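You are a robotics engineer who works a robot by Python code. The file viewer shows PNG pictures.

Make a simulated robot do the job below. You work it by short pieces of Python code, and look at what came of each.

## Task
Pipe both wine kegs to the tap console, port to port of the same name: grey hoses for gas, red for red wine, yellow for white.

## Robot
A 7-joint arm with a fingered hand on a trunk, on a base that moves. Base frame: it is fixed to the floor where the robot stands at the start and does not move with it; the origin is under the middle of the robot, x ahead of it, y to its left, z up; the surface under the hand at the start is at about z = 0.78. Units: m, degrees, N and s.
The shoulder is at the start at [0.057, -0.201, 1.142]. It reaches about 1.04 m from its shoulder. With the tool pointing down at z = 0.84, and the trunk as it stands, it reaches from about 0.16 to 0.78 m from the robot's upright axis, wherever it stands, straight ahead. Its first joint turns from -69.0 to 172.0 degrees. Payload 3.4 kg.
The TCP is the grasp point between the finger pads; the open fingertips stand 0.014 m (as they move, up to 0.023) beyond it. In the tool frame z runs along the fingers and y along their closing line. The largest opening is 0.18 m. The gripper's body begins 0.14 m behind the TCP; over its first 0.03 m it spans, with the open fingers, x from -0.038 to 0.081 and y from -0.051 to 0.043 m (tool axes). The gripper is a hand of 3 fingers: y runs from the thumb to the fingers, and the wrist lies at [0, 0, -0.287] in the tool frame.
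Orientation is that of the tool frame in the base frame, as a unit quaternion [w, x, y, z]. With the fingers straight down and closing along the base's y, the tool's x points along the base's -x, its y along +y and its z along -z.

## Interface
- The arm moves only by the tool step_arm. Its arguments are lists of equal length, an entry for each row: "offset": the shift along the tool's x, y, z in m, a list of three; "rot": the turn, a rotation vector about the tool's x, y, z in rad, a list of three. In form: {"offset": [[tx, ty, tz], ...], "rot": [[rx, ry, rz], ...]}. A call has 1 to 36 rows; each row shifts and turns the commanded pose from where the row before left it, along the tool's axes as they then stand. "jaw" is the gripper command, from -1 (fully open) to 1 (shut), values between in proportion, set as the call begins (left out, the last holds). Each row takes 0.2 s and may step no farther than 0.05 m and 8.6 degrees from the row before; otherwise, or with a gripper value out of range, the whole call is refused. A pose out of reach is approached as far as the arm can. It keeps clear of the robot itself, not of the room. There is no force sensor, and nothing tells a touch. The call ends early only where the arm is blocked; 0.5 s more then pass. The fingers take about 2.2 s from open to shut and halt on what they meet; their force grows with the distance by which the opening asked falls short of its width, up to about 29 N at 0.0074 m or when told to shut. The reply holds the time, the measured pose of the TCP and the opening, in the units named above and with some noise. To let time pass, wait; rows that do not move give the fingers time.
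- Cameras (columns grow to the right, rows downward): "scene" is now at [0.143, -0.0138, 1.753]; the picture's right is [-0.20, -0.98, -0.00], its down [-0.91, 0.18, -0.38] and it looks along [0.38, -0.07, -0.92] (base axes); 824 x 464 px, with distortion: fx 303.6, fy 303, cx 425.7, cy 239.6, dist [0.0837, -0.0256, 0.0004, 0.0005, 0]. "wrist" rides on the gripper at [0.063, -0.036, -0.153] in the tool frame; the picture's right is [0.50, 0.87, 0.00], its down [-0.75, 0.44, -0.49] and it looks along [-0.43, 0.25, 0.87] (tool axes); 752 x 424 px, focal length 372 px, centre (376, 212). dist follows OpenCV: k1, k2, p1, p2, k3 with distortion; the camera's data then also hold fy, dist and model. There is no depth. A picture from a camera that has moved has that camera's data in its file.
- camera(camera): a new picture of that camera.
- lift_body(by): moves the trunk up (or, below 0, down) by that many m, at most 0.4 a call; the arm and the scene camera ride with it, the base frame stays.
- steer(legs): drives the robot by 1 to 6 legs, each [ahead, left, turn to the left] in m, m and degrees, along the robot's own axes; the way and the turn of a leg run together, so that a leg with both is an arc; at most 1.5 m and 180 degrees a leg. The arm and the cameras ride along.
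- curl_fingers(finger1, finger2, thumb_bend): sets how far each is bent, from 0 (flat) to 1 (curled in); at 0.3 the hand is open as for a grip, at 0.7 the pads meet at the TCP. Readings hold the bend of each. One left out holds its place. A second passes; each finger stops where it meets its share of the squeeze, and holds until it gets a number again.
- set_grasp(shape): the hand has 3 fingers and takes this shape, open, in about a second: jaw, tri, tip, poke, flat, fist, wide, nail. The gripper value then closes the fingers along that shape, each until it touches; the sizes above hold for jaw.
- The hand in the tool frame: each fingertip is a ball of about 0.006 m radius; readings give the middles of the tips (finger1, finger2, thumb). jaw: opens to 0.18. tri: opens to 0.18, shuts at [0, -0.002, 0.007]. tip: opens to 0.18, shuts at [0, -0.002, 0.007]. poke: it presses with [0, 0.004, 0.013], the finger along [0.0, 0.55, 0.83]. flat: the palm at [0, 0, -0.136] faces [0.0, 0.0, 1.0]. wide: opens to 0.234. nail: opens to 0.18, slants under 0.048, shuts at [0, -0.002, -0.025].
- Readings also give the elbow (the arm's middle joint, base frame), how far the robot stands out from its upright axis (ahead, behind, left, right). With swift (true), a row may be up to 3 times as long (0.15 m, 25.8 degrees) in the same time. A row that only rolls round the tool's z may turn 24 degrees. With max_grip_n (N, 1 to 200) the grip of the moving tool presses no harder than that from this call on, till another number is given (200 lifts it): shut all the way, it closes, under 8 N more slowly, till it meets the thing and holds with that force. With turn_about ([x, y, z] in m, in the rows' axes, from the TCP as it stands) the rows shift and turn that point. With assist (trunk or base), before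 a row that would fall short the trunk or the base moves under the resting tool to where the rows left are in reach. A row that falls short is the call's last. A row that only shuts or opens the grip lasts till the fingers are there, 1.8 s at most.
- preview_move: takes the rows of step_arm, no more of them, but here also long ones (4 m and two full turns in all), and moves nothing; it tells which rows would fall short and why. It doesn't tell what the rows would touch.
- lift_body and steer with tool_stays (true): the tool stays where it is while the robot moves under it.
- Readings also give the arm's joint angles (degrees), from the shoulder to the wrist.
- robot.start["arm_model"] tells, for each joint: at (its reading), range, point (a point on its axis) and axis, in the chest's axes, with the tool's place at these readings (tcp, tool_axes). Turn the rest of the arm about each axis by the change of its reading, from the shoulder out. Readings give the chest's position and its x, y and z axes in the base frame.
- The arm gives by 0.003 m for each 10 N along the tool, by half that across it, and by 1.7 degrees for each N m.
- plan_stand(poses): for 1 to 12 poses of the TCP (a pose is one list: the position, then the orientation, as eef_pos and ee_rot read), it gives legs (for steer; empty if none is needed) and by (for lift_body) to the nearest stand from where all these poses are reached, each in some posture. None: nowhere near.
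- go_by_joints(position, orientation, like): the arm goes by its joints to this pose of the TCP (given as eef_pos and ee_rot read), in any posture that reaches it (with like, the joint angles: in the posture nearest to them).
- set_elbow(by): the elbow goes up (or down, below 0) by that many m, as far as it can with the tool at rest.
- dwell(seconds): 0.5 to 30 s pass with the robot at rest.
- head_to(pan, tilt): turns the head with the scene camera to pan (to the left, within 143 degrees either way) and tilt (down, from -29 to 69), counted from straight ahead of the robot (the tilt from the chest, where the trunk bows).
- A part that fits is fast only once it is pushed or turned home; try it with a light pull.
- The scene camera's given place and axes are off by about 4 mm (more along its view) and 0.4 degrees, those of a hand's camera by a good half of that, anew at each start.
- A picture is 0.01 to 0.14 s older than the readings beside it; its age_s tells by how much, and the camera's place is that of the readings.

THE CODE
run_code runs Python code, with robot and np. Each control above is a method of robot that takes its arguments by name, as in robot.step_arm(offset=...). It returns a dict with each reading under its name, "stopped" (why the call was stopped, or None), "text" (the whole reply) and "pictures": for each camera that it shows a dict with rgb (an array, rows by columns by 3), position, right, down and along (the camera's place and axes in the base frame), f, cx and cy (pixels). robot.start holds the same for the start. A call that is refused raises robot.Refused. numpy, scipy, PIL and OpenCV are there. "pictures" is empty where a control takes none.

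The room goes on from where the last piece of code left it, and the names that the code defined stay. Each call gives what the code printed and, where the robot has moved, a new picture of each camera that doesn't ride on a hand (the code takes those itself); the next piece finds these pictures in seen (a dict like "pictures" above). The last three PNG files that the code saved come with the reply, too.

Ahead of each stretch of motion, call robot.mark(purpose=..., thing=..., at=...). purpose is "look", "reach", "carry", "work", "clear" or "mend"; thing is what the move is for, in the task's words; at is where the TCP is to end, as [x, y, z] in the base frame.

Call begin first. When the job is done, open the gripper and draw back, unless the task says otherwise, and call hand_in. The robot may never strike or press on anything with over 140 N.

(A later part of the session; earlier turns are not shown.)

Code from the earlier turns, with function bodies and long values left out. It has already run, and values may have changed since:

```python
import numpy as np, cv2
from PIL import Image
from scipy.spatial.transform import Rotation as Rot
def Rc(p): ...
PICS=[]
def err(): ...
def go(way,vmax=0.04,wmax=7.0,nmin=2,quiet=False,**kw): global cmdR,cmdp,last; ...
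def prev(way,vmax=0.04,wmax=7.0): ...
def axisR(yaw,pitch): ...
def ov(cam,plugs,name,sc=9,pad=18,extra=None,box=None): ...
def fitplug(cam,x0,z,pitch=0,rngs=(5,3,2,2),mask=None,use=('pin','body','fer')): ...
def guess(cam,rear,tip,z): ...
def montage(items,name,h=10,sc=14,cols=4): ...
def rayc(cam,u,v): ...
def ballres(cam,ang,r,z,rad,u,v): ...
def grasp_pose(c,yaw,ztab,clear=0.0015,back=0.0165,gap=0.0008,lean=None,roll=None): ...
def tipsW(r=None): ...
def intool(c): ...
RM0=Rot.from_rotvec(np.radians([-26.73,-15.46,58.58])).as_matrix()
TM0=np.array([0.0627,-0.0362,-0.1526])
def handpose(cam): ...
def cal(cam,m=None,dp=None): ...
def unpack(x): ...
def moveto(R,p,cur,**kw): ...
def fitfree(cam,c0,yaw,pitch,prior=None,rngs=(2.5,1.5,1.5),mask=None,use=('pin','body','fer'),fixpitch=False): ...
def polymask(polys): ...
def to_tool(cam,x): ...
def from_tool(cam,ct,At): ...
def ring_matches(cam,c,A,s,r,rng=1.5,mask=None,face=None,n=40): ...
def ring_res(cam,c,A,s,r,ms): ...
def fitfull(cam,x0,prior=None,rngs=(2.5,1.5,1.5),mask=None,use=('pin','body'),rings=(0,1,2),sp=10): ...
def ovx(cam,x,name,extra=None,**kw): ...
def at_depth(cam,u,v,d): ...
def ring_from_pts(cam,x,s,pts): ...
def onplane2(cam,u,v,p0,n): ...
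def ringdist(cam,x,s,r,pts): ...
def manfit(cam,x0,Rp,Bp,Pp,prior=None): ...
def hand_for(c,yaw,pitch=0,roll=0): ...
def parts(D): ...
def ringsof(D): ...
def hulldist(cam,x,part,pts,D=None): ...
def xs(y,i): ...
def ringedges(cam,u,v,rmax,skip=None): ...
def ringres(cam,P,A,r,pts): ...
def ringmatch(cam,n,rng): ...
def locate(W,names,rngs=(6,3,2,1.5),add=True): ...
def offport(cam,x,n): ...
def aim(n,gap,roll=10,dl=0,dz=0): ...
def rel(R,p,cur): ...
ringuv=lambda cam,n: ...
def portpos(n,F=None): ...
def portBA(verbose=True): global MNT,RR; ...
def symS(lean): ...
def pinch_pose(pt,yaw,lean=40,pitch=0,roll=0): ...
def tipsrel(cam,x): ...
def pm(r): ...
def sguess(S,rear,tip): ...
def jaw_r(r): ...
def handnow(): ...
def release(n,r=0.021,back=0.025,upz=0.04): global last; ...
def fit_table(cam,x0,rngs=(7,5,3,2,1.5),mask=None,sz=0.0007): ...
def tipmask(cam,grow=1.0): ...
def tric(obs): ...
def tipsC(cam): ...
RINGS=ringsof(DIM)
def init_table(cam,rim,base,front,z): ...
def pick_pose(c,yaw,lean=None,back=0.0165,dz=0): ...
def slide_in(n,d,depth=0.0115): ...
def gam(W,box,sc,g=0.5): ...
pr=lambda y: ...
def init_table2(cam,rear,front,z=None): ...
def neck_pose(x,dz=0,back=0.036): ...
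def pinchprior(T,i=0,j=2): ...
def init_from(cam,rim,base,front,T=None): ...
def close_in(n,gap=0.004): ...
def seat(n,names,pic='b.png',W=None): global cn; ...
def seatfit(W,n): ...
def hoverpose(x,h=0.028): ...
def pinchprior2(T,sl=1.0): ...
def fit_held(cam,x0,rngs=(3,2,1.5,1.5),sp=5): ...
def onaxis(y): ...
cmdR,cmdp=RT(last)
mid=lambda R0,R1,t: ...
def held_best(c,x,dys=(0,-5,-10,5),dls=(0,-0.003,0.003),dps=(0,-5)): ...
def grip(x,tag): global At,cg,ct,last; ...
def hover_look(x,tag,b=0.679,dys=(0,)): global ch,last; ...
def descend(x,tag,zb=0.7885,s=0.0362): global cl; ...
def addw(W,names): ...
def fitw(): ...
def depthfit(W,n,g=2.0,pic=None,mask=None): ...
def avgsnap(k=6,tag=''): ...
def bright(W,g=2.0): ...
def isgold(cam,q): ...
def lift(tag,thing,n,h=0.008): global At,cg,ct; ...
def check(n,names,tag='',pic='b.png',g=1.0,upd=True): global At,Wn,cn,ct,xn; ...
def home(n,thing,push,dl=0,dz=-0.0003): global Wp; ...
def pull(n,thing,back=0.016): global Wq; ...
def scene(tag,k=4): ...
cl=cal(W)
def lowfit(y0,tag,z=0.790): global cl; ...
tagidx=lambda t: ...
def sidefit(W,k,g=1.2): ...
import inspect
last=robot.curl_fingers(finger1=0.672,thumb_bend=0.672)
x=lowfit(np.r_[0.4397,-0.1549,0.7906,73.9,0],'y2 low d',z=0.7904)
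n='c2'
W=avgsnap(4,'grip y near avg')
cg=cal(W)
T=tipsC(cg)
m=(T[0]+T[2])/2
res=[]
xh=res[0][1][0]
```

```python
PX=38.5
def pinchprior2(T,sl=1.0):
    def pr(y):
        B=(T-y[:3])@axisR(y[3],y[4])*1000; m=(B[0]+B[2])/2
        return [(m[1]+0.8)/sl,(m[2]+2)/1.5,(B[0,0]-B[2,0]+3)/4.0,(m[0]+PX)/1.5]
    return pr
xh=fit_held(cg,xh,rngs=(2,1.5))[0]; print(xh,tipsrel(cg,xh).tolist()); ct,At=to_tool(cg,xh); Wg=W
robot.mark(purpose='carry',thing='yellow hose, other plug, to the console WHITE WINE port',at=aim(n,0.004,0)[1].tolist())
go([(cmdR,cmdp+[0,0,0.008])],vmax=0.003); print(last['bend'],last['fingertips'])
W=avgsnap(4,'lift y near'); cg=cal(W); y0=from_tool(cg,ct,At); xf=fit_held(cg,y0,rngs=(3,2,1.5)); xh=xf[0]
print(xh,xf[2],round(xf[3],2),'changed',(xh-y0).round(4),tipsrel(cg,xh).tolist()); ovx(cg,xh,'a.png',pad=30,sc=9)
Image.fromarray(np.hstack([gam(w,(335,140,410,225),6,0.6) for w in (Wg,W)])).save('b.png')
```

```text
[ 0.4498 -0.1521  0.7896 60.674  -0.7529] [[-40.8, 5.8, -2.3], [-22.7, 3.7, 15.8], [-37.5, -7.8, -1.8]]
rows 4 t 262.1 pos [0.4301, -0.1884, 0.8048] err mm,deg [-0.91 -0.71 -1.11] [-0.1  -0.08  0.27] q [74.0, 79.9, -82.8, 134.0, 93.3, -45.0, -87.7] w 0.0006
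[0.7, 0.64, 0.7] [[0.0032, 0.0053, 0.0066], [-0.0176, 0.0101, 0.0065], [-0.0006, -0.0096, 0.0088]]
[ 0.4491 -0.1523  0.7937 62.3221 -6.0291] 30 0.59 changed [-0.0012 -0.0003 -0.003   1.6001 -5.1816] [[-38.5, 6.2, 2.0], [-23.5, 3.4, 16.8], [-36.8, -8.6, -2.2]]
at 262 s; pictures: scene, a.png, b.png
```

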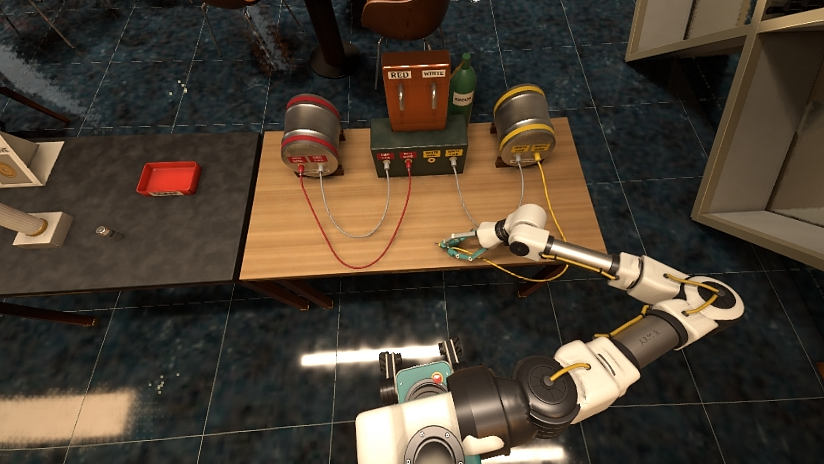

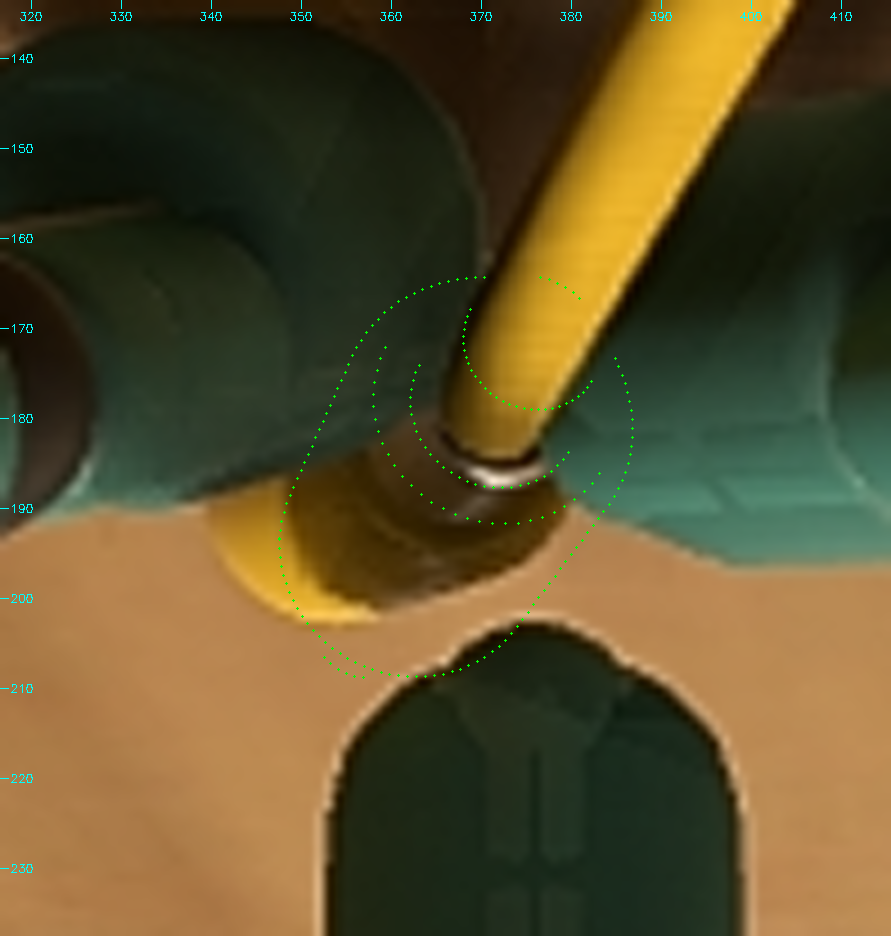

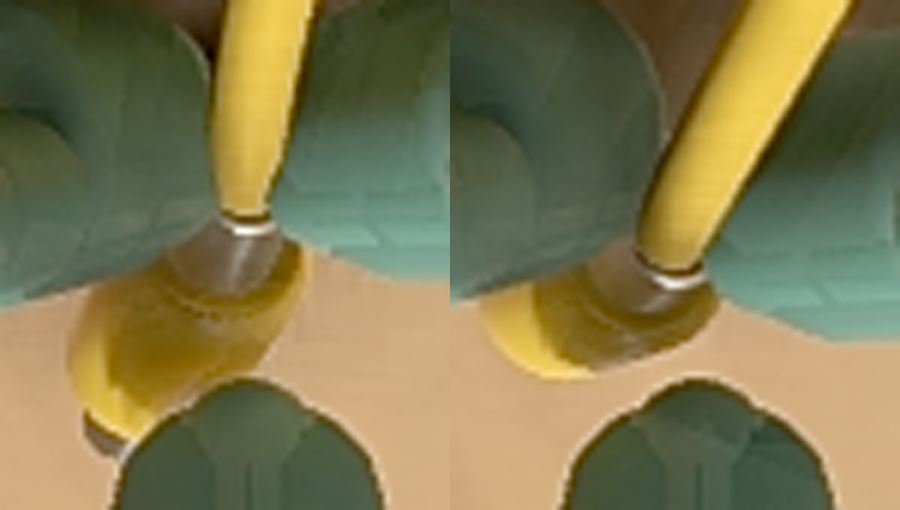

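```python
robot.mark(purpose='mend',thing='yellow hose plug: tipped in the pinch, set it down and grip anew',at=(cmdp+[0,0,-0.0075]).tolist())
go([(cmdR,cmdp+[0,0,-0.0075])],vmax=0.003)
last=robot.curl_fingers(finger1=0.666,thumb_bend=0.666); print(last['time_s'],last['bend'],last['fingertips'],err())
x=lowfit(np.r_[0.4498,-0.1521,0.7904,58,0],'y2 low e',z=0.7904)
Image.fromarray(gam(PICS[-1],(320,130,430,240),8,0.6)).save('b.png')
```

```text
rows 4 t 263.1 pos [0.4291, -0.1876, 0.7987] err mm,deg [-1.91  0.09  0.29] [ 0.03 -0.01  0.2 ] q [73.3, 79.7, -83.1, 133.7, 92.7, -44.3, -87.9] w 0.0003
264.4 [0.67, 0.64, 0.69] [[0.0121, 0.0089, 0.0075], [-0.0176, 0.0101, 0.0065], [0.0005, -0.0133, 0.0112]] (array([ 2.3859, -3.3051,  2.4917]), array([-0.1346, -0.5567,  0.0998]))
[ 0.4493 -0.1552  0.7907 60.5352 -0.6634] 104 0.51 [[-41.9, 10.4, -0.5], [-20.0, 1.7, 17.5], [-34.5, -13.6, -3.7]] [0.7906 0.8084 0.7873]
at 264 s; pictures: scene, a.png, b.png
```

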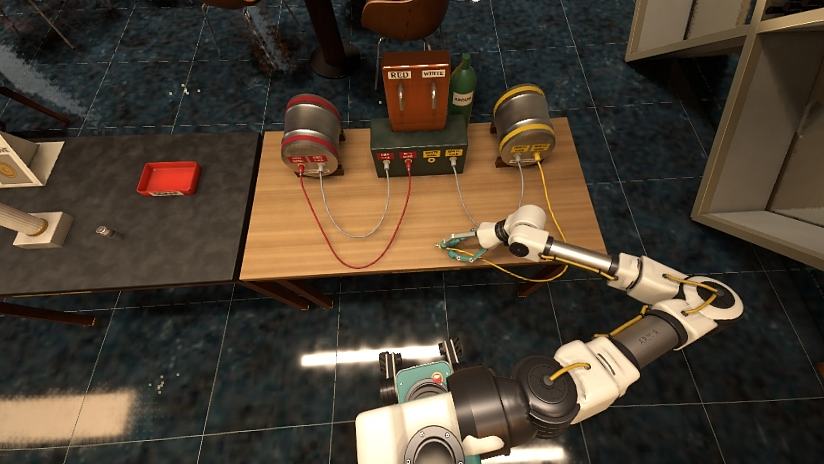

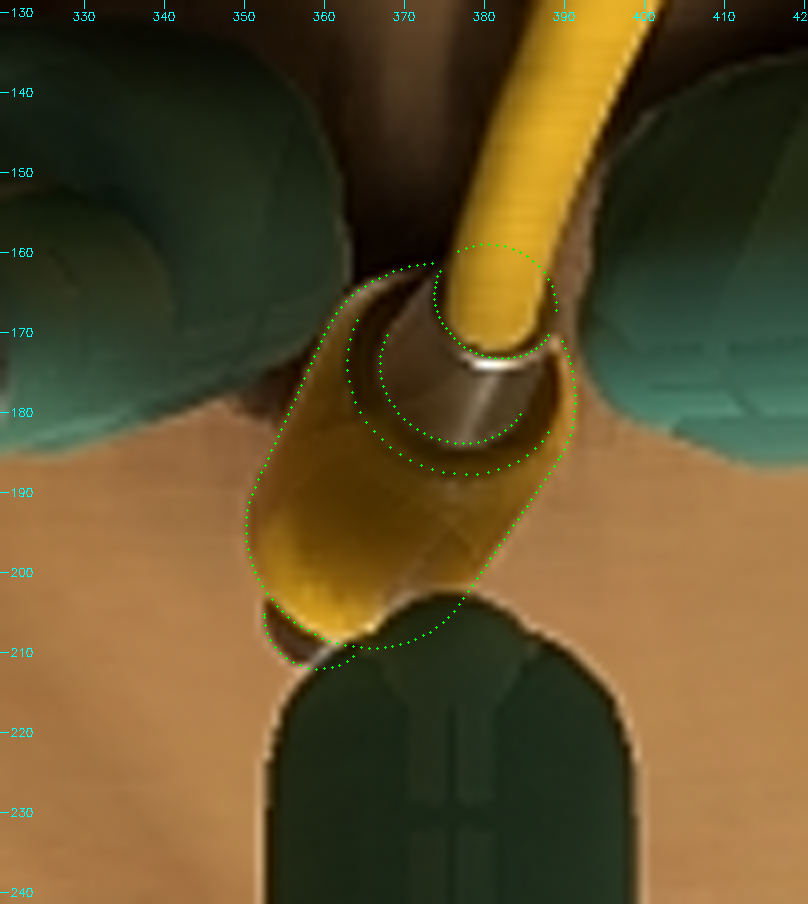

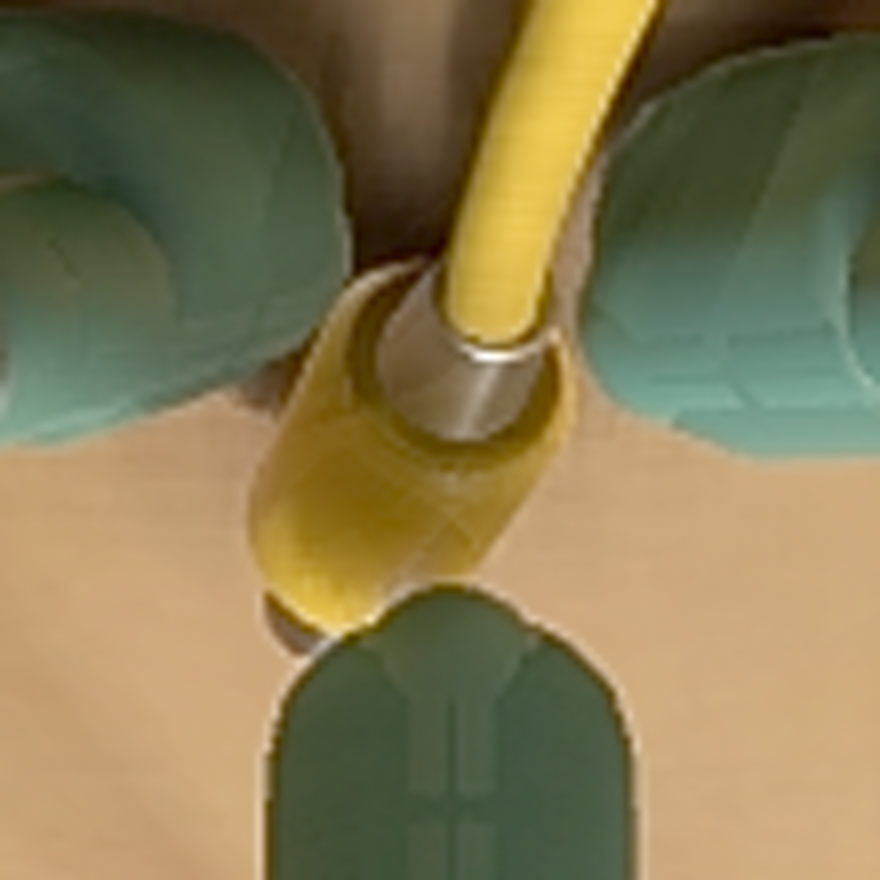

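```python
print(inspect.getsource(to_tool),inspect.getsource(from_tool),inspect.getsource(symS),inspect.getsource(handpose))
sav=last['fingertips']
tips0=[[0.0099,0.0059,0.0075],[-0.0176,0.0101,0.0065],[0.0009,-0.0112,0.007]]
last['fingertips']=tips0
for i in (100,114):
    c=cal(PICS[i]); T=tipsC(c); m=(T[0]+T[2])/2; a=c['R'][:,2]; yaw=np.degrees(np.arctan2(a[1],a[0])); res=[]
    for s in(0.031,0.034,0.037):
      for dy in(0,-3,3):
        x0=np.r_[(m+axisR(yaw,0)[:,0]*s)[:2],0.7904,yaw+dy,0]
        try: xf=fitfull(c,x0,prior=lambda y:[(y[2]-0.7904)/0.001],rngs=(5,4,3,2,1.5),mask=tipmask(c),sp=0.5)
        except Exception: continue
        res.append((xf[2]*(1-xf[3]),xf))
    res.sort(key=lambda r:-r[0]); xf=res[0][1]
    print(i,round(yaw,1),xf[0].round(4),xf[2],round(xf[3],2),tipsrel(c,xf[0]).tolist(),to_tool(c,xf[0])[0])
    ovx(c,xf[0],'ab'[i==114]+'.png',pad=20,sc=8)
c=cal(PICS[168]) ; print(PICS[168]['tag'])
last['fingertips']=sav
W=avgsnap(3,'y2 low f'); print(robot.camera(camera='wrist').keys())
```

```text
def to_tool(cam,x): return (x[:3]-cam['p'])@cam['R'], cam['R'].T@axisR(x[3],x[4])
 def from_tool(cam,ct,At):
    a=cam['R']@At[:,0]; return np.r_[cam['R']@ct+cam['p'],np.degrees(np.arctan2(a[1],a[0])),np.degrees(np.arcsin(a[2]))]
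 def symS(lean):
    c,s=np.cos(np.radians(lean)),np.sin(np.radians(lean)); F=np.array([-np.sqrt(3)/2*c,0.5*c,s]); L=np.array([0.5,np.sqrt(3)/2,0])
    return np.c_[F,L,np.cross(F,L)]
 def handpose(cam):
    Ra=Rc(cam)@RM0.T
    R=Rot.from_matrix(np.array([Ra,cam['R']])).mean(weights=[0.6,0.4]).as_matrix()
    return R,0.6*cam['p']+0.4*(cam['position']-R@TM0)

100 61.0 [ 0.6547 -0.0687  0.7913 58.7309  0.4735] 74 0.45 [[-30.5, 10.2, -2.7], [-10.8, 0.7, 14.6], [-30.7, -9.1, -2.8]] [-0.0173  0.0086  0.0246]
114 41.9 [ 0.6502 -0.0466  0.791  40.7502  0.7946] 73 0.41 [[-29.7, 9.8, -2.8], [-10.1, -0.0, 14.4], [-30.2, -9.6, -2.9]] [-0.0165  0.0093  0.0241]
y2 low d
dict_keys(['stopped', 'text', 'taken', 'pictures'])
at 265 s; pictures: a.png, b.png
```

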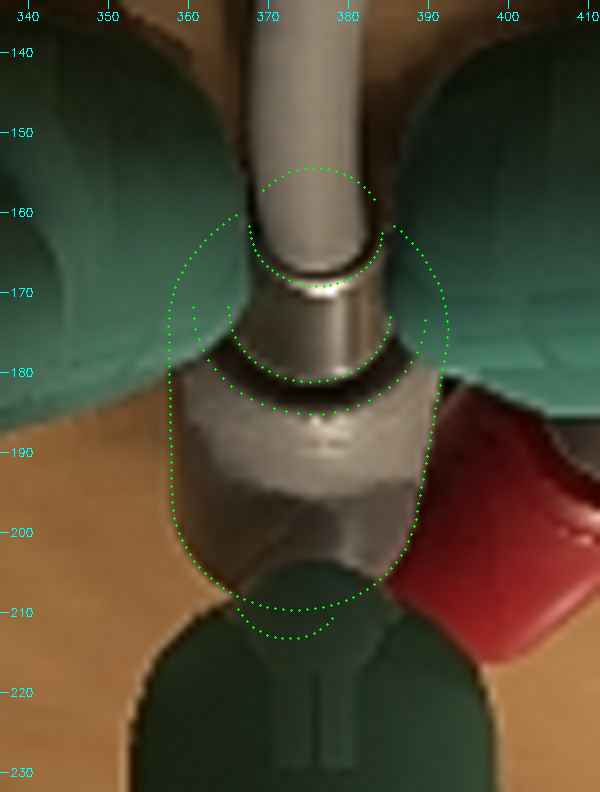

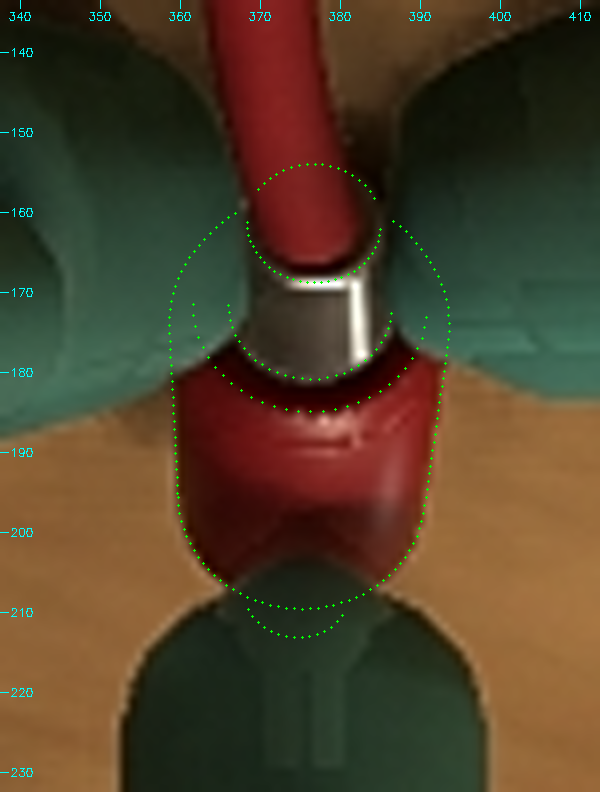

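```python
ps=[robot.camera(camera='wrist')['pictures']['wrist'] for _ in range(8)]
Ra=Rot.from_matrix(np.array([Rc(p)@RM0.T for p in ps])).mean().as_matrix(); pa=np.mean([p['position'] for p in ps],0)-Ra@TM0
print('hand by camera data',pa,(pa-cmdp)*1000,np.degrees(Rot.from_matrix(Ra@cmdR.T).as_rotvec()))
W=avgsnap(4,'y2 low g'); W['HR'],W['Hp']=Ra,pa; c=cal(W)
xf=fitfull(c,x,prior=lambda y:[(y[2]-0.7906)/0.0007],rngs=(4,3,2,1.5),mask=tipmask(c),sp=0.5); x=xf[0]; print(x,xf[2],round(xf[3],2),tipsrel(c,x).tolist())
ctg=np.array([-0.017,0.009,0.0244])
Rg=axisR(x[3]+1.0,0)@symS(40).T; pg=np.r_[x[:2],0.7909]-Rg@ctg
print(pg,cmdp,np.degrees(Rot.from_matrix(Rg@cmdR.T).as_rotvec()))
print(prev([(mid(cmdR,Rg,0.6),cmdp+(pg-cmdp)*0.4+[0,0,0.002]),(Rg,pg)],0.003,3))
```

```text
hand by camera data [ 0.4304 -0.188   0.7991] [-0.5997 -0.2965  0.7281] [ 0.0098 -0.1068  0.1338]
[ 0.4469 -0.1532  0.7909 65.281  -0.9301] 78 0.79 [[-40.3, 14.1, -2.1], [-19.2, 3.4, 16.0], [-34.9, -10.4, -5.5]]
[ 0.434  -0.1808  0.7972] [ 0.431  -0.1877  0.7984] [ 0.1174 -0.0128 -7.638 ]
('every row is in reach\nfingertips at the last pose, as now bent (base frame): [[0.422, -0.176, 0.787], [0.442, -0.163, 0.803], [0.448, -0.192, 0.785]]', 6)
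at 265 s; pictures: scene
```

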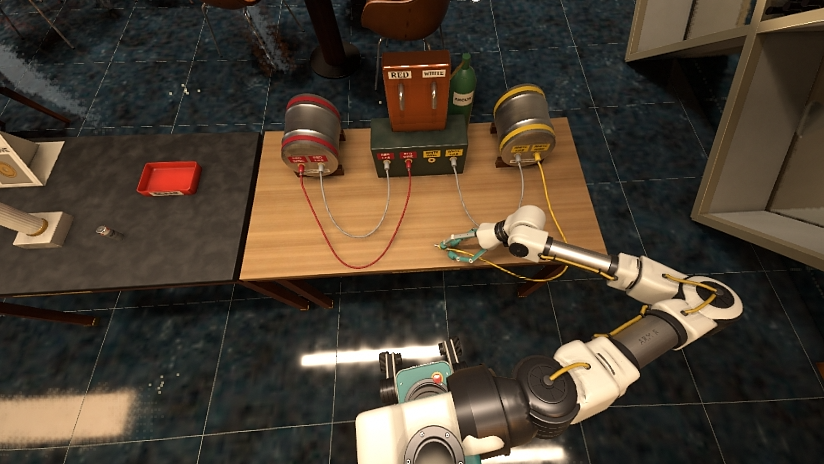

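```python
res=[]
for dy in(58,61,64,67,70):
  for da in(0,-0.003,0.003):
    for dl in (0,-0.002,0.002):
        x0=np.r_[(x[:3]+axisR(63,0)@[da,dl,0])[:2],0.7906,dy,0]
        try: xf=fitfull(c,x0,prior=lambda y:[(y[2]-0.7906)/0.0007],rngs=(4,3,2,1.5),mask=tipmask(c),sp=0.5)
        except Exception: continue
        res.append((xf[2]*(1-xf[3]),xf))
res.sort(key=lambda r:-r[0])
for sc,xf in res[:4]: print(round(sc,1),xf[0].round(4),xf[2],round(xf[3],2),tipsrel(c,xf[0]).tolist())
x=res[0][1][0]; ovx(c,x,'a.png',pad=30,sc=9)
```

```text
54.7 [ 0.4473 -0.1536  0.7908 60.6495  0.1374] 101 0.46 [[-41.2, 11.3, -1.2], [-19.0, 2.4, 16.5], [-33.9, -12.7, -4.6]]
53.4 [ 0.4475 -0.1531  0.7906 60.7455  0.1244] 101 0.47 [[-41.8, 11.2, -1.0], [-19.5, 2.3, 16.6], [-34.5, -12.8, -4.5]]
53.1 [ 0.4474 -0.1533  0.7906 60.9463  0.3297] 89 0.4 [[-41.5, 11.4, -0.9], [-19.2, 2.4, 16.7], [-34.3, -12.6, -4.4]]
52.9 [ 0.4475 -0.1531  0.7906 60.7491  0.1294] 101 0.48 [[-41.8, 11.2, -1.0], [-19.6, 2.3, 16.7], [-34.5, -12.8, -4.5]]
at 265 s; pictures: a.png
```

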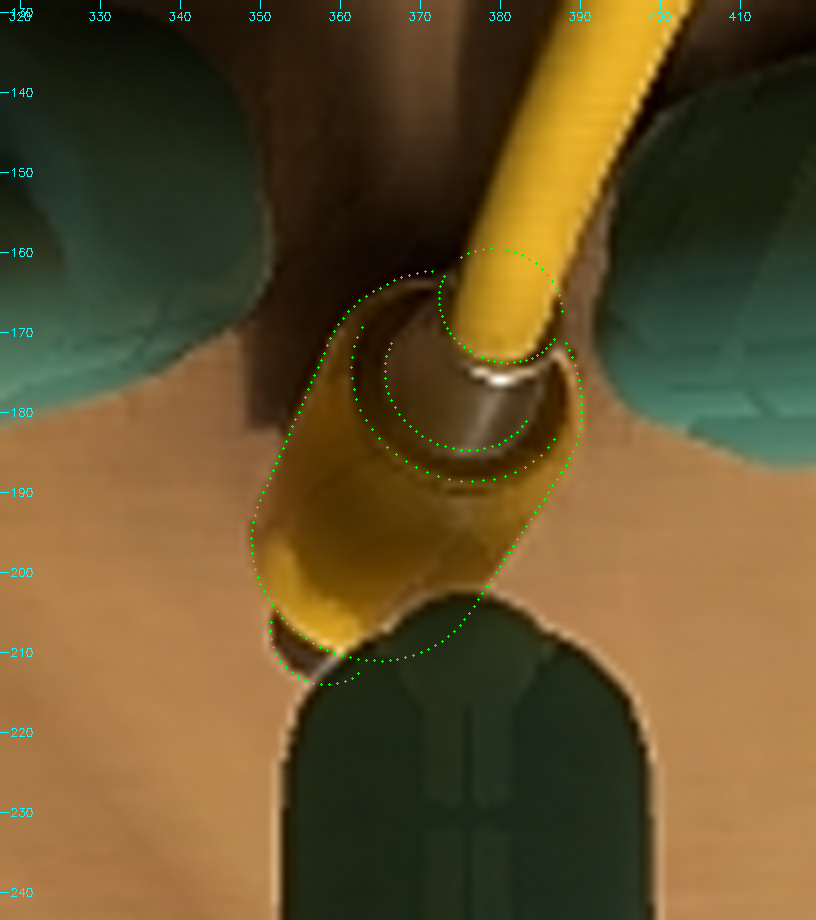

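```python
x=np.r_[0.4474,-0.1533,0.7906,60.7,0]
Rg=axisR(x[3]+1.0,0)@symS(40).T; pg=np.r_[x[:2],0.7909]-Rg@ctg
pg=pg+[0.0006,0.0003,0.0003]
robot.mark(purpose='mend',thing='yellow hose plug: grip anew right behind its body',at=pg.tolist())
go([(mid(cmdR,Rg,0.6),cmdp+(pg-cmdp)*0.5+[0,0,0.001]),(Rg,pg)],vmax=0.003,wmax=3)
print(last['bend'],last['fingertips'])
x=lowfit(x,'y2 low h',z=0.7906); print(to_tool(cl,x)[0],ctg)
Image.fromarray(np.hstack([gam(PICS[i],(345,140,410,225),6,0.6) for i in (100,114,-1)])).save('b.png')
```

```text
rows 7 t 266.9 pos [0.435, -0.1806, 0.7996] err mm,deg [ 2.04 -1.16  2.06] [-0.25 -0.5  -0.16] q [69.1, 81.2, -84.9, 140.0, 70.2, -39.1, -61.8] w 0.0129
[0.67, 0.64, 0.67] [[0.0121, 0.0089, 0.0075], [-0.0176, 0.0101, 0.0065], [0.0006, -0.0154, 0.009]]
[ 0.4475 -0.1549  0.7907 60.1003 -0.7867] 105 0.42 [[-29.7, 11.7, -1.2], [-10.1, -1.5, 16.9], [-29.7, -15.2, -3.5]] [0.7899 0.8077 0.7876]
[-0.014   0.0096  0.0259] [-0.017   0.009   0.0244]
at 267 s; pictures: scene, a.png, b.png
```

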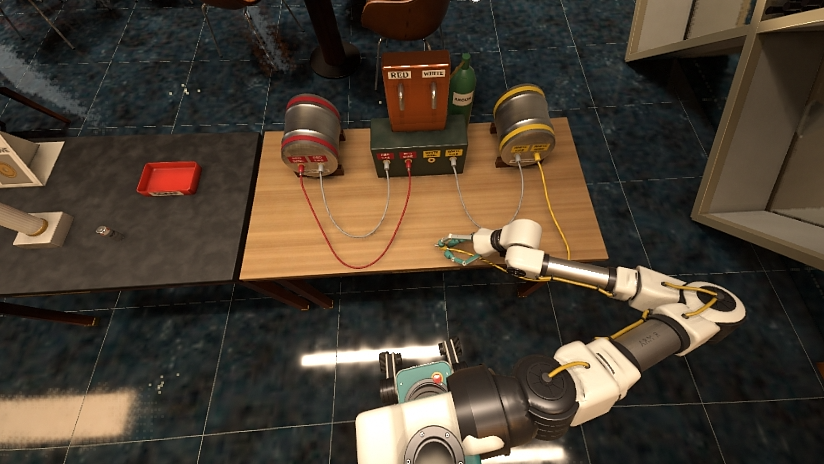

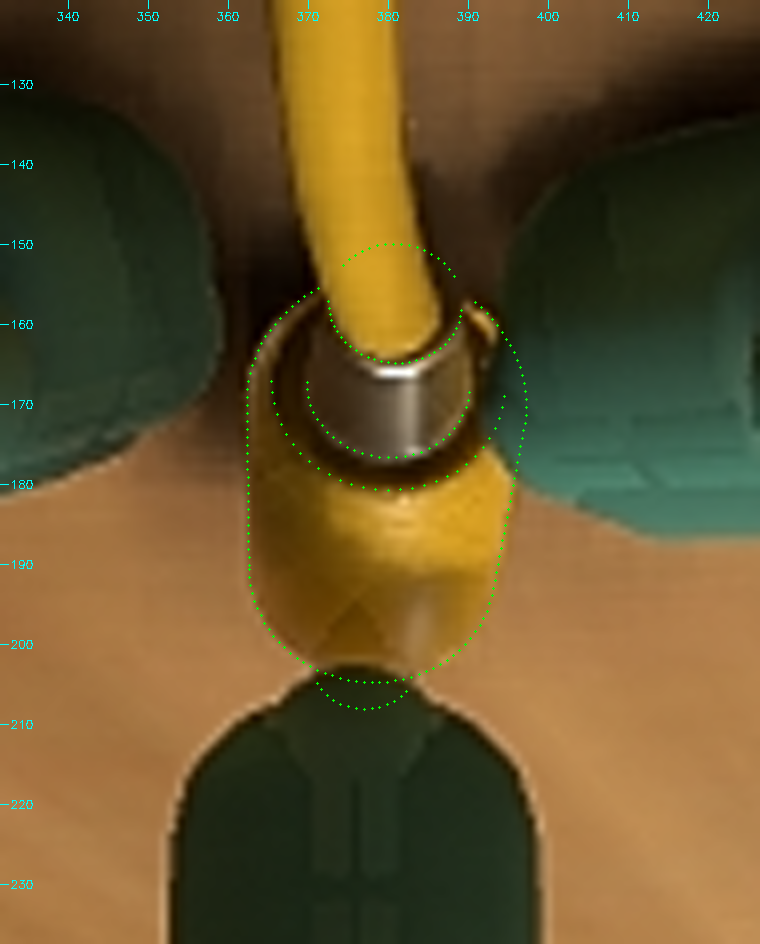

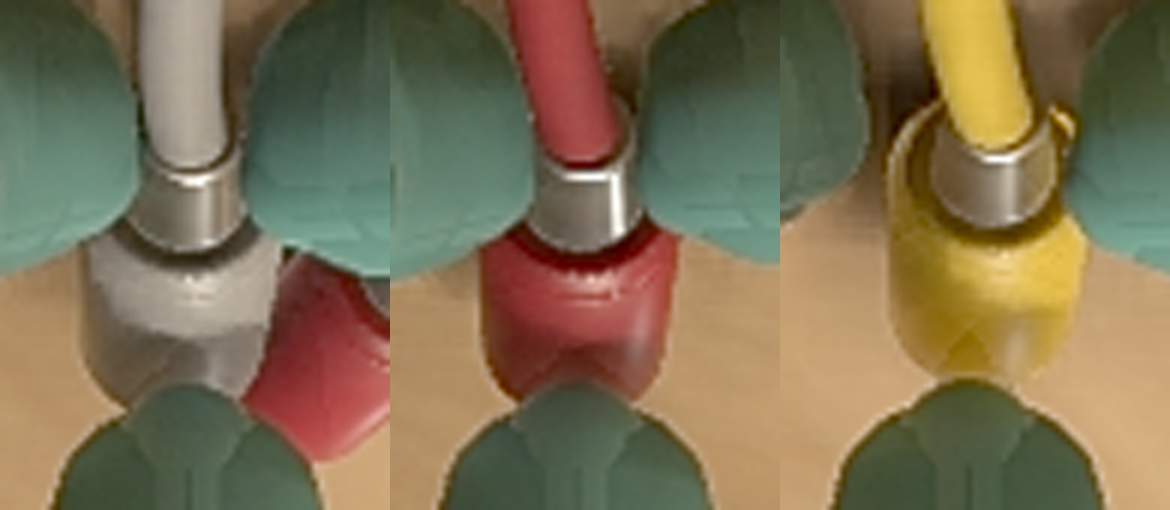

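```python
def fresh(tag,k=8):
    ps=[robot.camera(camera='wrist')['pictures']['wrist'] for _ in range(k)]
    Ra=Rot.from_matrix(np.array([Rc(p)@RM0.T for p in ps])).mean().as_matrix(); pa=np.mean([p['position'] for p in ps],0)-Ra@TM0
    print('hand by camera data',pa,((pa-cmdp)*1000).round(1),np.degrees(Rot.from_matrix(Ra@cmdR.T).as_rotvec()).round(2))
    W=avgsnap(4,tag); W['HR'],W['Hp']=Ra,pa; return W
W=fresh('y2 low i'); c=cal(W)
res=[]
for da in(0,-0.003,0.003):
    for dl in (0,-0.002,0.002):
        x0=np.r_[(x[:3]+axisR(60,0)@[da,dl,0])[:2],0.7906,60.3,0]
        try: xf=fitfull(c,x0,prior=lambda y:[(y[2]-0.7906)/0.0007],rngs=(4,3,2,1.5),mask=tipmask(c),sp=0.5)
        except Exception: continue
        res.append((xf[2]*(1-xf[3]),xf))
res.sort(key=lambda r:-r[0]); xf=res[0][1]; x=xf[0]; print(x,xf[2],xf[3],to_tool(c,x)[0],ctg, (to_tool(c,x)[0]-ctg)@symS(40)*1000); ovx(c,x,'a.png',pad=30,sc=9)
Image.fromarray(np.hstack([gam(PICS[i],(345,140,410,225),6,0.6) for i in (100,114,-1)])).save('b.png')
```

```text
hand by camera data [ 0.4337 -0.1828  0.7997] [ 0.7 -3.3  2.2] [-0.23 -0.43  0.01]
[ 0.4467 -0.156   0.7907 60.2404 -0.8031] 105 0.3788332670627181 [-0.0141  0.0097  0.026 ] [-0.017   0.009   0.0244] [-0.6515  2.0333 -2.6526]
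at 267 s; pictures: a.png, b.png
```

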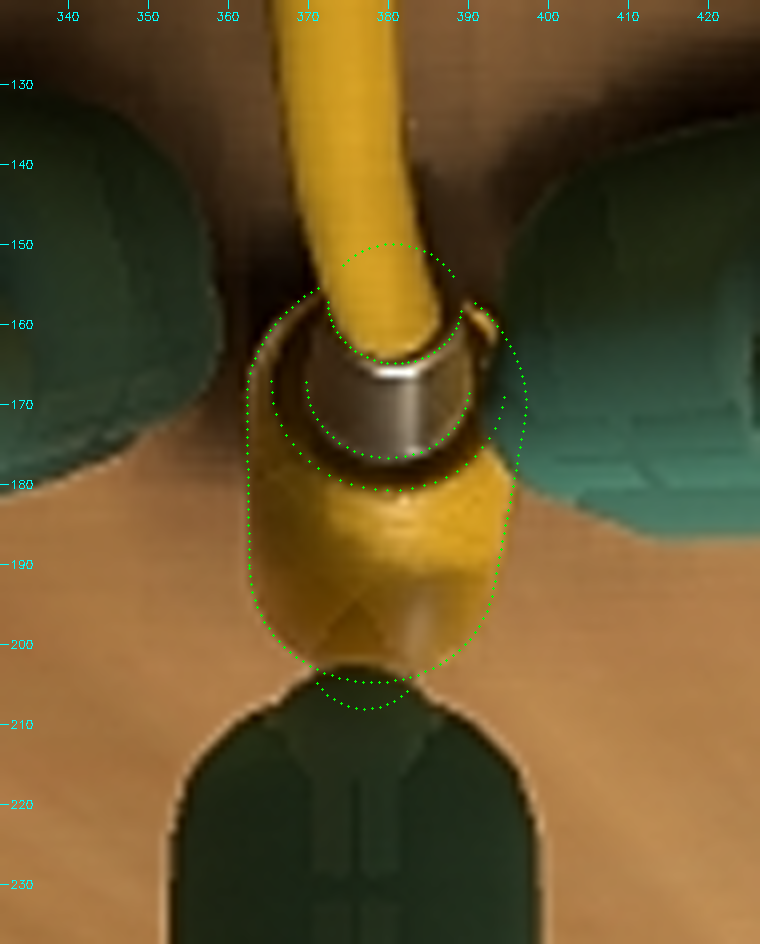

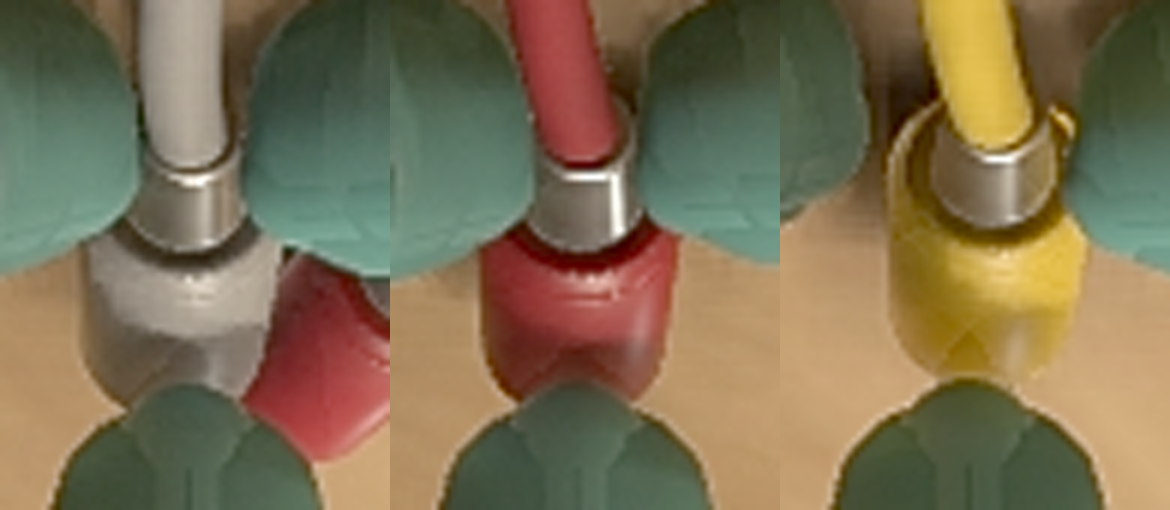

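```python
go([(cmdR,cmdp-axisR(60.5,0)[:,0]*0.002+[0,0,0.0005])],vmax=0.003)
last=robot.curl_fingers(finger1=0.678,thumb_bend=0.678); print(last['time_s'],last['bend'],last['fingertips'],err())
def lowlook(tag,x):
    global c
    W=fresh(tag); c=cal(W); res=[]
    for da in(0,-0.003,0.003):
        for dl in (0,-0.002,0.002):
            x0=np.r_[(x[:3]+axisR(x[3],0)@[da,dl,0])[:2],0.7906,x[3],0]
            try: xf=fitfull(c,x0,prior=lambda y:[(y[2]-0.7906)/0.0007],rngs=(4,3,2,1.5),mask=tipmask(c),sp=0.5)
            except Exception: continue
            res.append((xf[2]*(1-xf[3]),xf))
    res.sort(key=lambda r:-r[0]); xf=res[0][1]; x=xf[0]; print(x,xf[2],round(xf[3],2),'vs good',(to_tool(c,x)[0]-ctg)@symS(40)*1000,tipsrel(c,x).tolist()); ovx(c,x,'a.png',pad=30,sc=9)
    Image.fromarray(np.hstack([gam(PICS[i],(345,140,410,225),6,0.6) for i in (100,114,-1)])).save('b.png'); return x
x=lowlook('y2 low j',x)
```

```text
rows 2 t 267.7 pos [0.4328, -0.1815, 0.8011] err mm,deg [ 0.82 -0.32  3.06] [-0.13 -0.32  0.18] q [69.1, 81.5, -84.9, 140.1, 70.6, -38.9, -62.2] w 0.013
269.3 [0.67, 0.64, 0.67] [[0.011, 0.0062, 0.0081], [-0.0176, 0.0101, 0.0065], [0.0002, -0.0131, 0.008]] (array([-0.2771, -0.6192, -1.1355]), array([-0.0867, -0.0251,  0.1343]))
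hand by camera data [ 0.4316 -0.1822  0.7979] [-0.3 -1.  -0.1] [-0.06  0.14  0.04]
[ 0.4486 -0.154   0.7902 58.6763 -0.2335] 92 0.41 vs good [ 2.4911 -0.9387 -1.342 ] [[-33.2, 10.8, -2.7], [-13.3, 0.9, 15.7], [-32.3, -11.3, -2.9]]
at 269 s; pictures: scene, a.png, b.png
```

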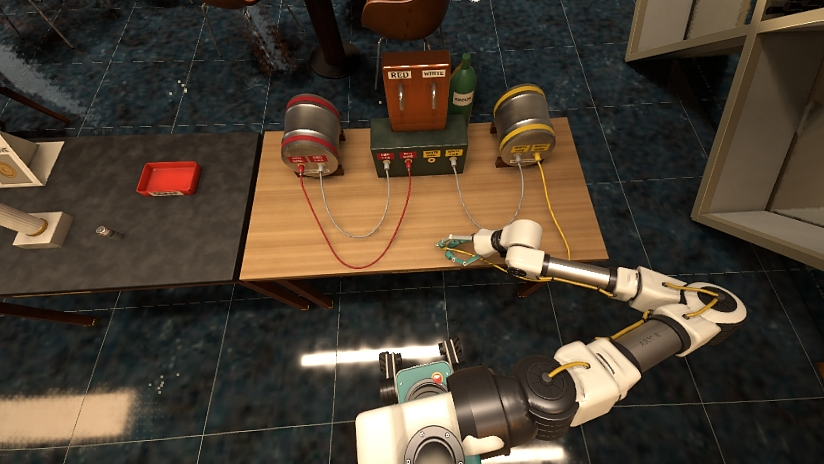

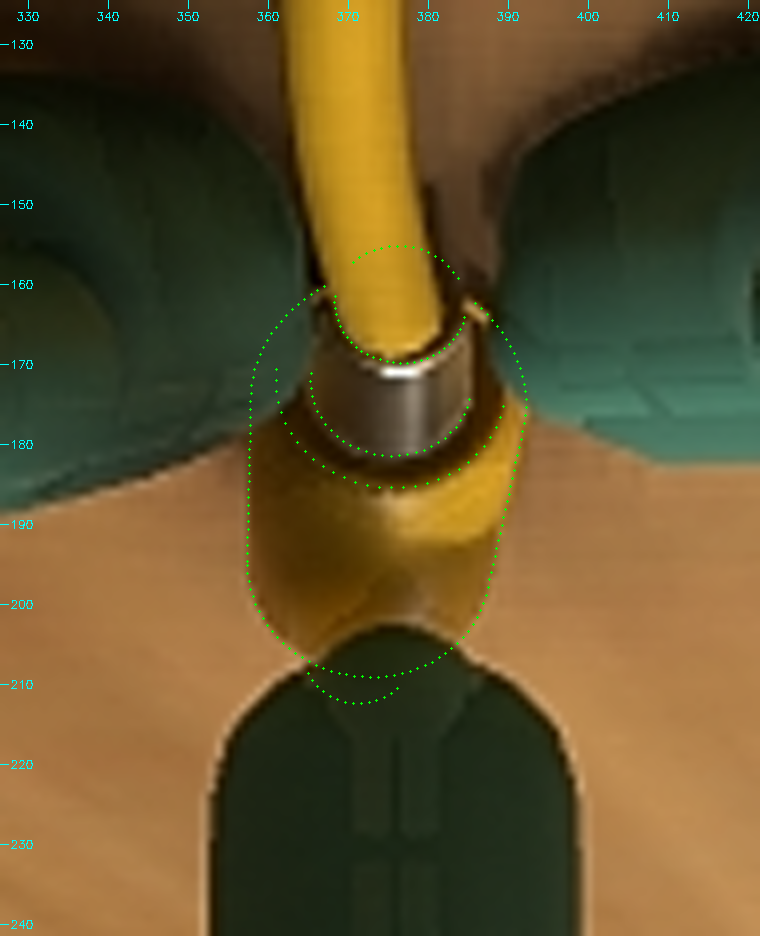

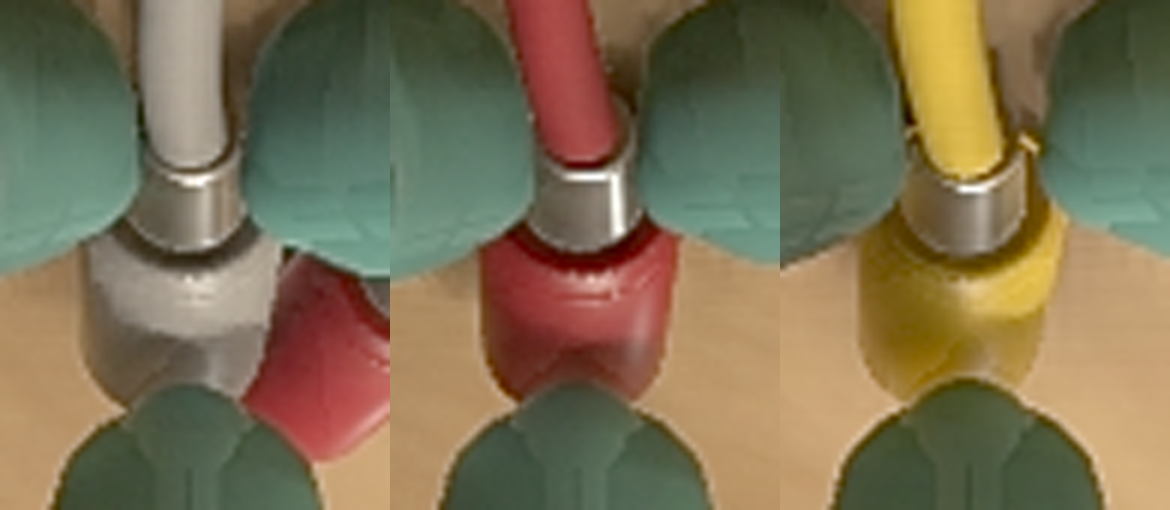

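```python
go([(cmdR,cmdp+axisR(60,0)@[0.0015,-0.0003,0])],vmax=0.003)
last=robot.curl_fingers(finger1=0.70,thumb_bend=0.70); print(last['time_s'],last['bend'],last['fingertips'],err())
def heldlook(tag,x,table=True):
    global cg,Wg
    Wg=fresh(tag); cg=cal(Wg); T=tipsC(cg); m=(T[0]+T[2])/2; res=[]
    for dy in(0,-5,-10,-15,5):
      for dp in(0,4,-4):
        for s in(0.033,0.036,0.039):
            x0=np.r_[m+axisR(x[3]+dy,dp)[:,0]*s+[0,0,0.002],x[3]+dy,dp]
            pr=(lambda y:[(y[2]-0.7905-0.028*np.sin(np.radians(max(y[4],0))))/0.001]) if table else pinchprior2(T)
            try: xf=fitfull(cg,x0,prior=pr,rngs=(4,3,2,1.5),mask=tipmask(cg),sp=5)
            except Exception as e: continue
            res.append((xf[2]*(1-xf[3]),xf))
    res.sort(key=lambda r:-r[0])
    for sc,xf in res[:4]: print(round(sc,1),xf[0].round(4),xf[2],round(xf[3],2),tipsrel(cg,xf[0]).tolist())
    y=res[0][1][0]; ovx(cg,y,'a.png',pad=30,sc=9); return y
xh=heldlook('grip y near 2',x)
Image.fromarray(np.hstack([gam(PICS[i],(345,140,410,225),6,0.6) for i in (101,115,-1)])).save('b.png')
```

```text
rows 2 t 270.0 pos [0.4318, -0.181, 0.797] err mm,deg [-1.19 -0.97 -1.04] [-0.03 -0.1   0.  ] q [69.0, 81.3, -85.0, 140.0, 70.6, -39.0, -62.0] w 0.0077
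271.1 [0.68, 0.64, 0.7] [[0.007, 0.0071, 0.0079], [-0.0176, 0.0101, 0.0065], [0.0, -0.0066, 0.0069]] (array([-1.2869, -0.8683, -1.0355]), array([-0.163 , -0.0264,  0.0035]))
hand by camera data [ 0.4321 -0.1815  0.7979] [-0.8 -1.4 -0.1] [-0.14 -0.03  0.08]
26.9 [ 0.4511 -0.15    0.7895 56.5693 -4.9981] 41 0.34 [[-34.4, 8.4, -2.2], [-18.4, 0.2, 15.0], [-34.3, -7.0, -1.9]]
26.9 [ 0.4515 -0.1494  0.7893 56.463  -4.6924] 43 0.37 [[-35.1, 8.3, -2.0], [-19.1, 0.2, 15.1], [-35.0, -7.1, -1.7]]
26.2 [ 0.4501 -0.1517  0.79   58.2299 -7.2846] 43 0.39 [[-32.0, 9.4, -3.8], [-17.0, 0.7, 14.0], [-32.4, -6.0, -3.6]]
26.0 [ 0.4515 -0.1494  0.7892 56.444  -4.9098] 43 0.4 [[-35.2, 8.3, -2.0], [-19.1, 0.2, 15.1], [-35.0, -7.2, -1.7]]
at 271 s; pictures: scene, a.png, b.png
```

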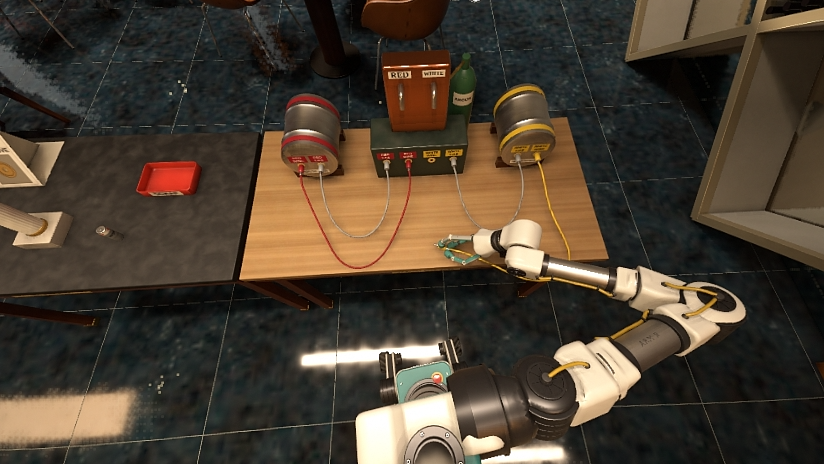

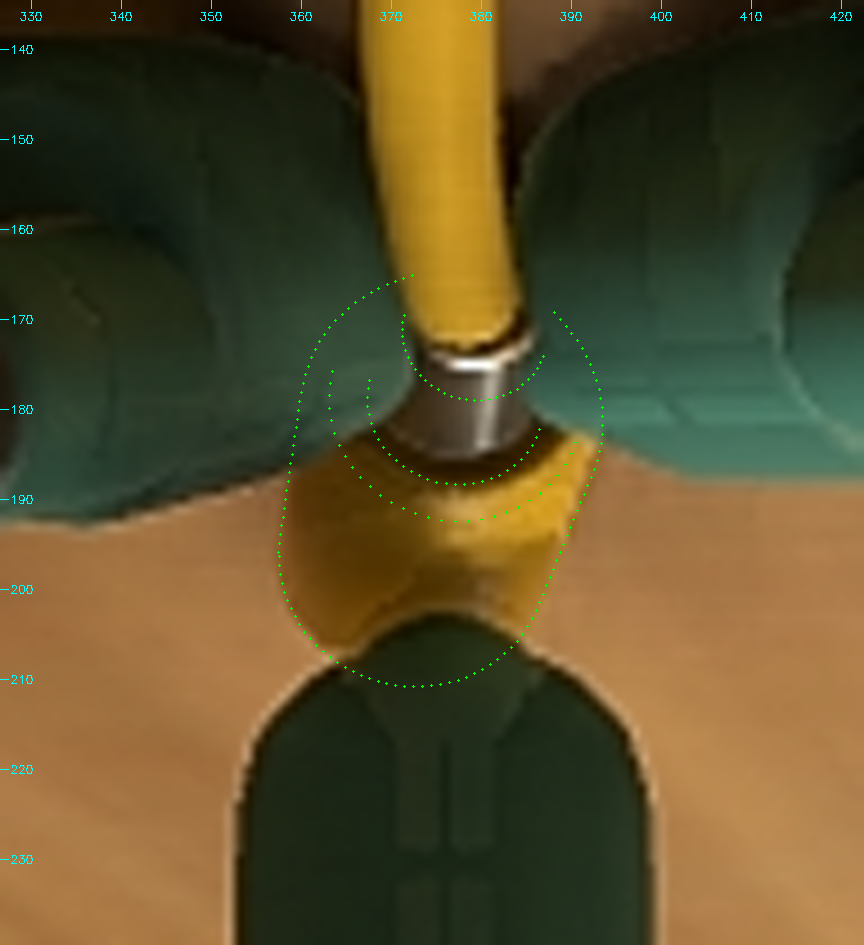

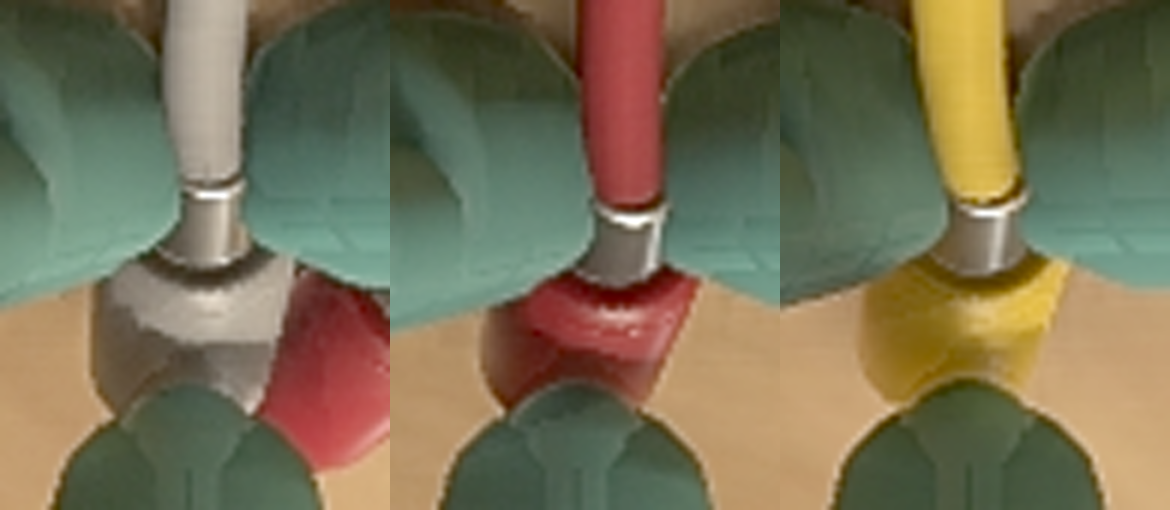

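```python
W0=Wg
robot.mark(purpose='carry',thing='yellow hose, other plug, to the console WHITE WINE port',at=aim(n,0.004,0)[1].tolist())
go([(cmdR,cmdp+[0,0,0.008])],vmax=0.003); print(last['bend'],last['fingertips'])
Wg=fresh('lift y near 2'); cg=cal(Wg)
Image.fromarray(np.hstack([gam(w,(345,150,405,220),9,0.6) for w in (W0,Wg)])).save('b.png'); print(RINGS)
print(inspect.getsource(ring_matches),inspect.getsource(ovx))
```

```text
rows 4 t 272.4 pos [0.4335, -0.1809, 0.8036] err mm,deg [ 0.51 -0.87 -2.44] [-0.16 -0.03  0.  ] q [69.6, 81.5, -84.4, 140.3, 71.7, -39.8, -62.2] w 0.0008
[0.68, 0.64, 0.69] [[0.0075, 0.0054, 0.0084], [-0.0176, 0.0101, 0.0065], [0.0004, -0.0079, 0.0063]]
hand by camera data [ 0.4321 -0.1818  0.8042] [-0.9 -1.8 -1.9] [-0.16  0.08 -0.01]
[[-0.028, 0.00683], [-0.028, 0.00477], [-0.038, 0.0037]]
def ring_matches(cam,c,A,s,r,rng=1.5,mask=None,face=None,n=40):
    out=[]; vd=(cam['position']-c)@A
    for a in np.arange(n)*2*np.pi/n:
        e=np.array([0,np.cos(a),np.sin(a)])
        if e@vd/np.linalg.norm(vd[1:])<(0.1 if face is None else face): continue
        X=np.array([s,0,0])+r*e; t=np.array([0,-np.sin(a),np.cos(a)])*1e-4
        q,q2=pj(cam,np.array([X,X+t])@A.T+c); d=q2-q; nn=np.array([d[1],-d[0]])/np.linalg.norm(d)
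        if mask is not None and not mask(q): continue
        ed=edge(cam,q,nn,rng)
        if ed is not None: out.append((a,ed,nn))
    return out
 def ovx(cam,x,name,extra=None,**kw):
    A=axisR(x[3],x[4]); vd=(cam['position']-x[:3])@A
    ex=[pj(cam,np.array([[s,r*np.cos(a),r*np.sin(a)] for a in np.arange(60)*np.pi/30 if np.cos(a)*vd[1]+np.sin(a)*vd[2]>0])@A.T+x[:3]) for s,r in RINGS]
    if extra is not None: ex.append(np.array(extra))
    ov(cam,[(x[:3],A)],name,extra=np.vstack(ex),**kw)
at 272 s; pictures: scene, b.png
```

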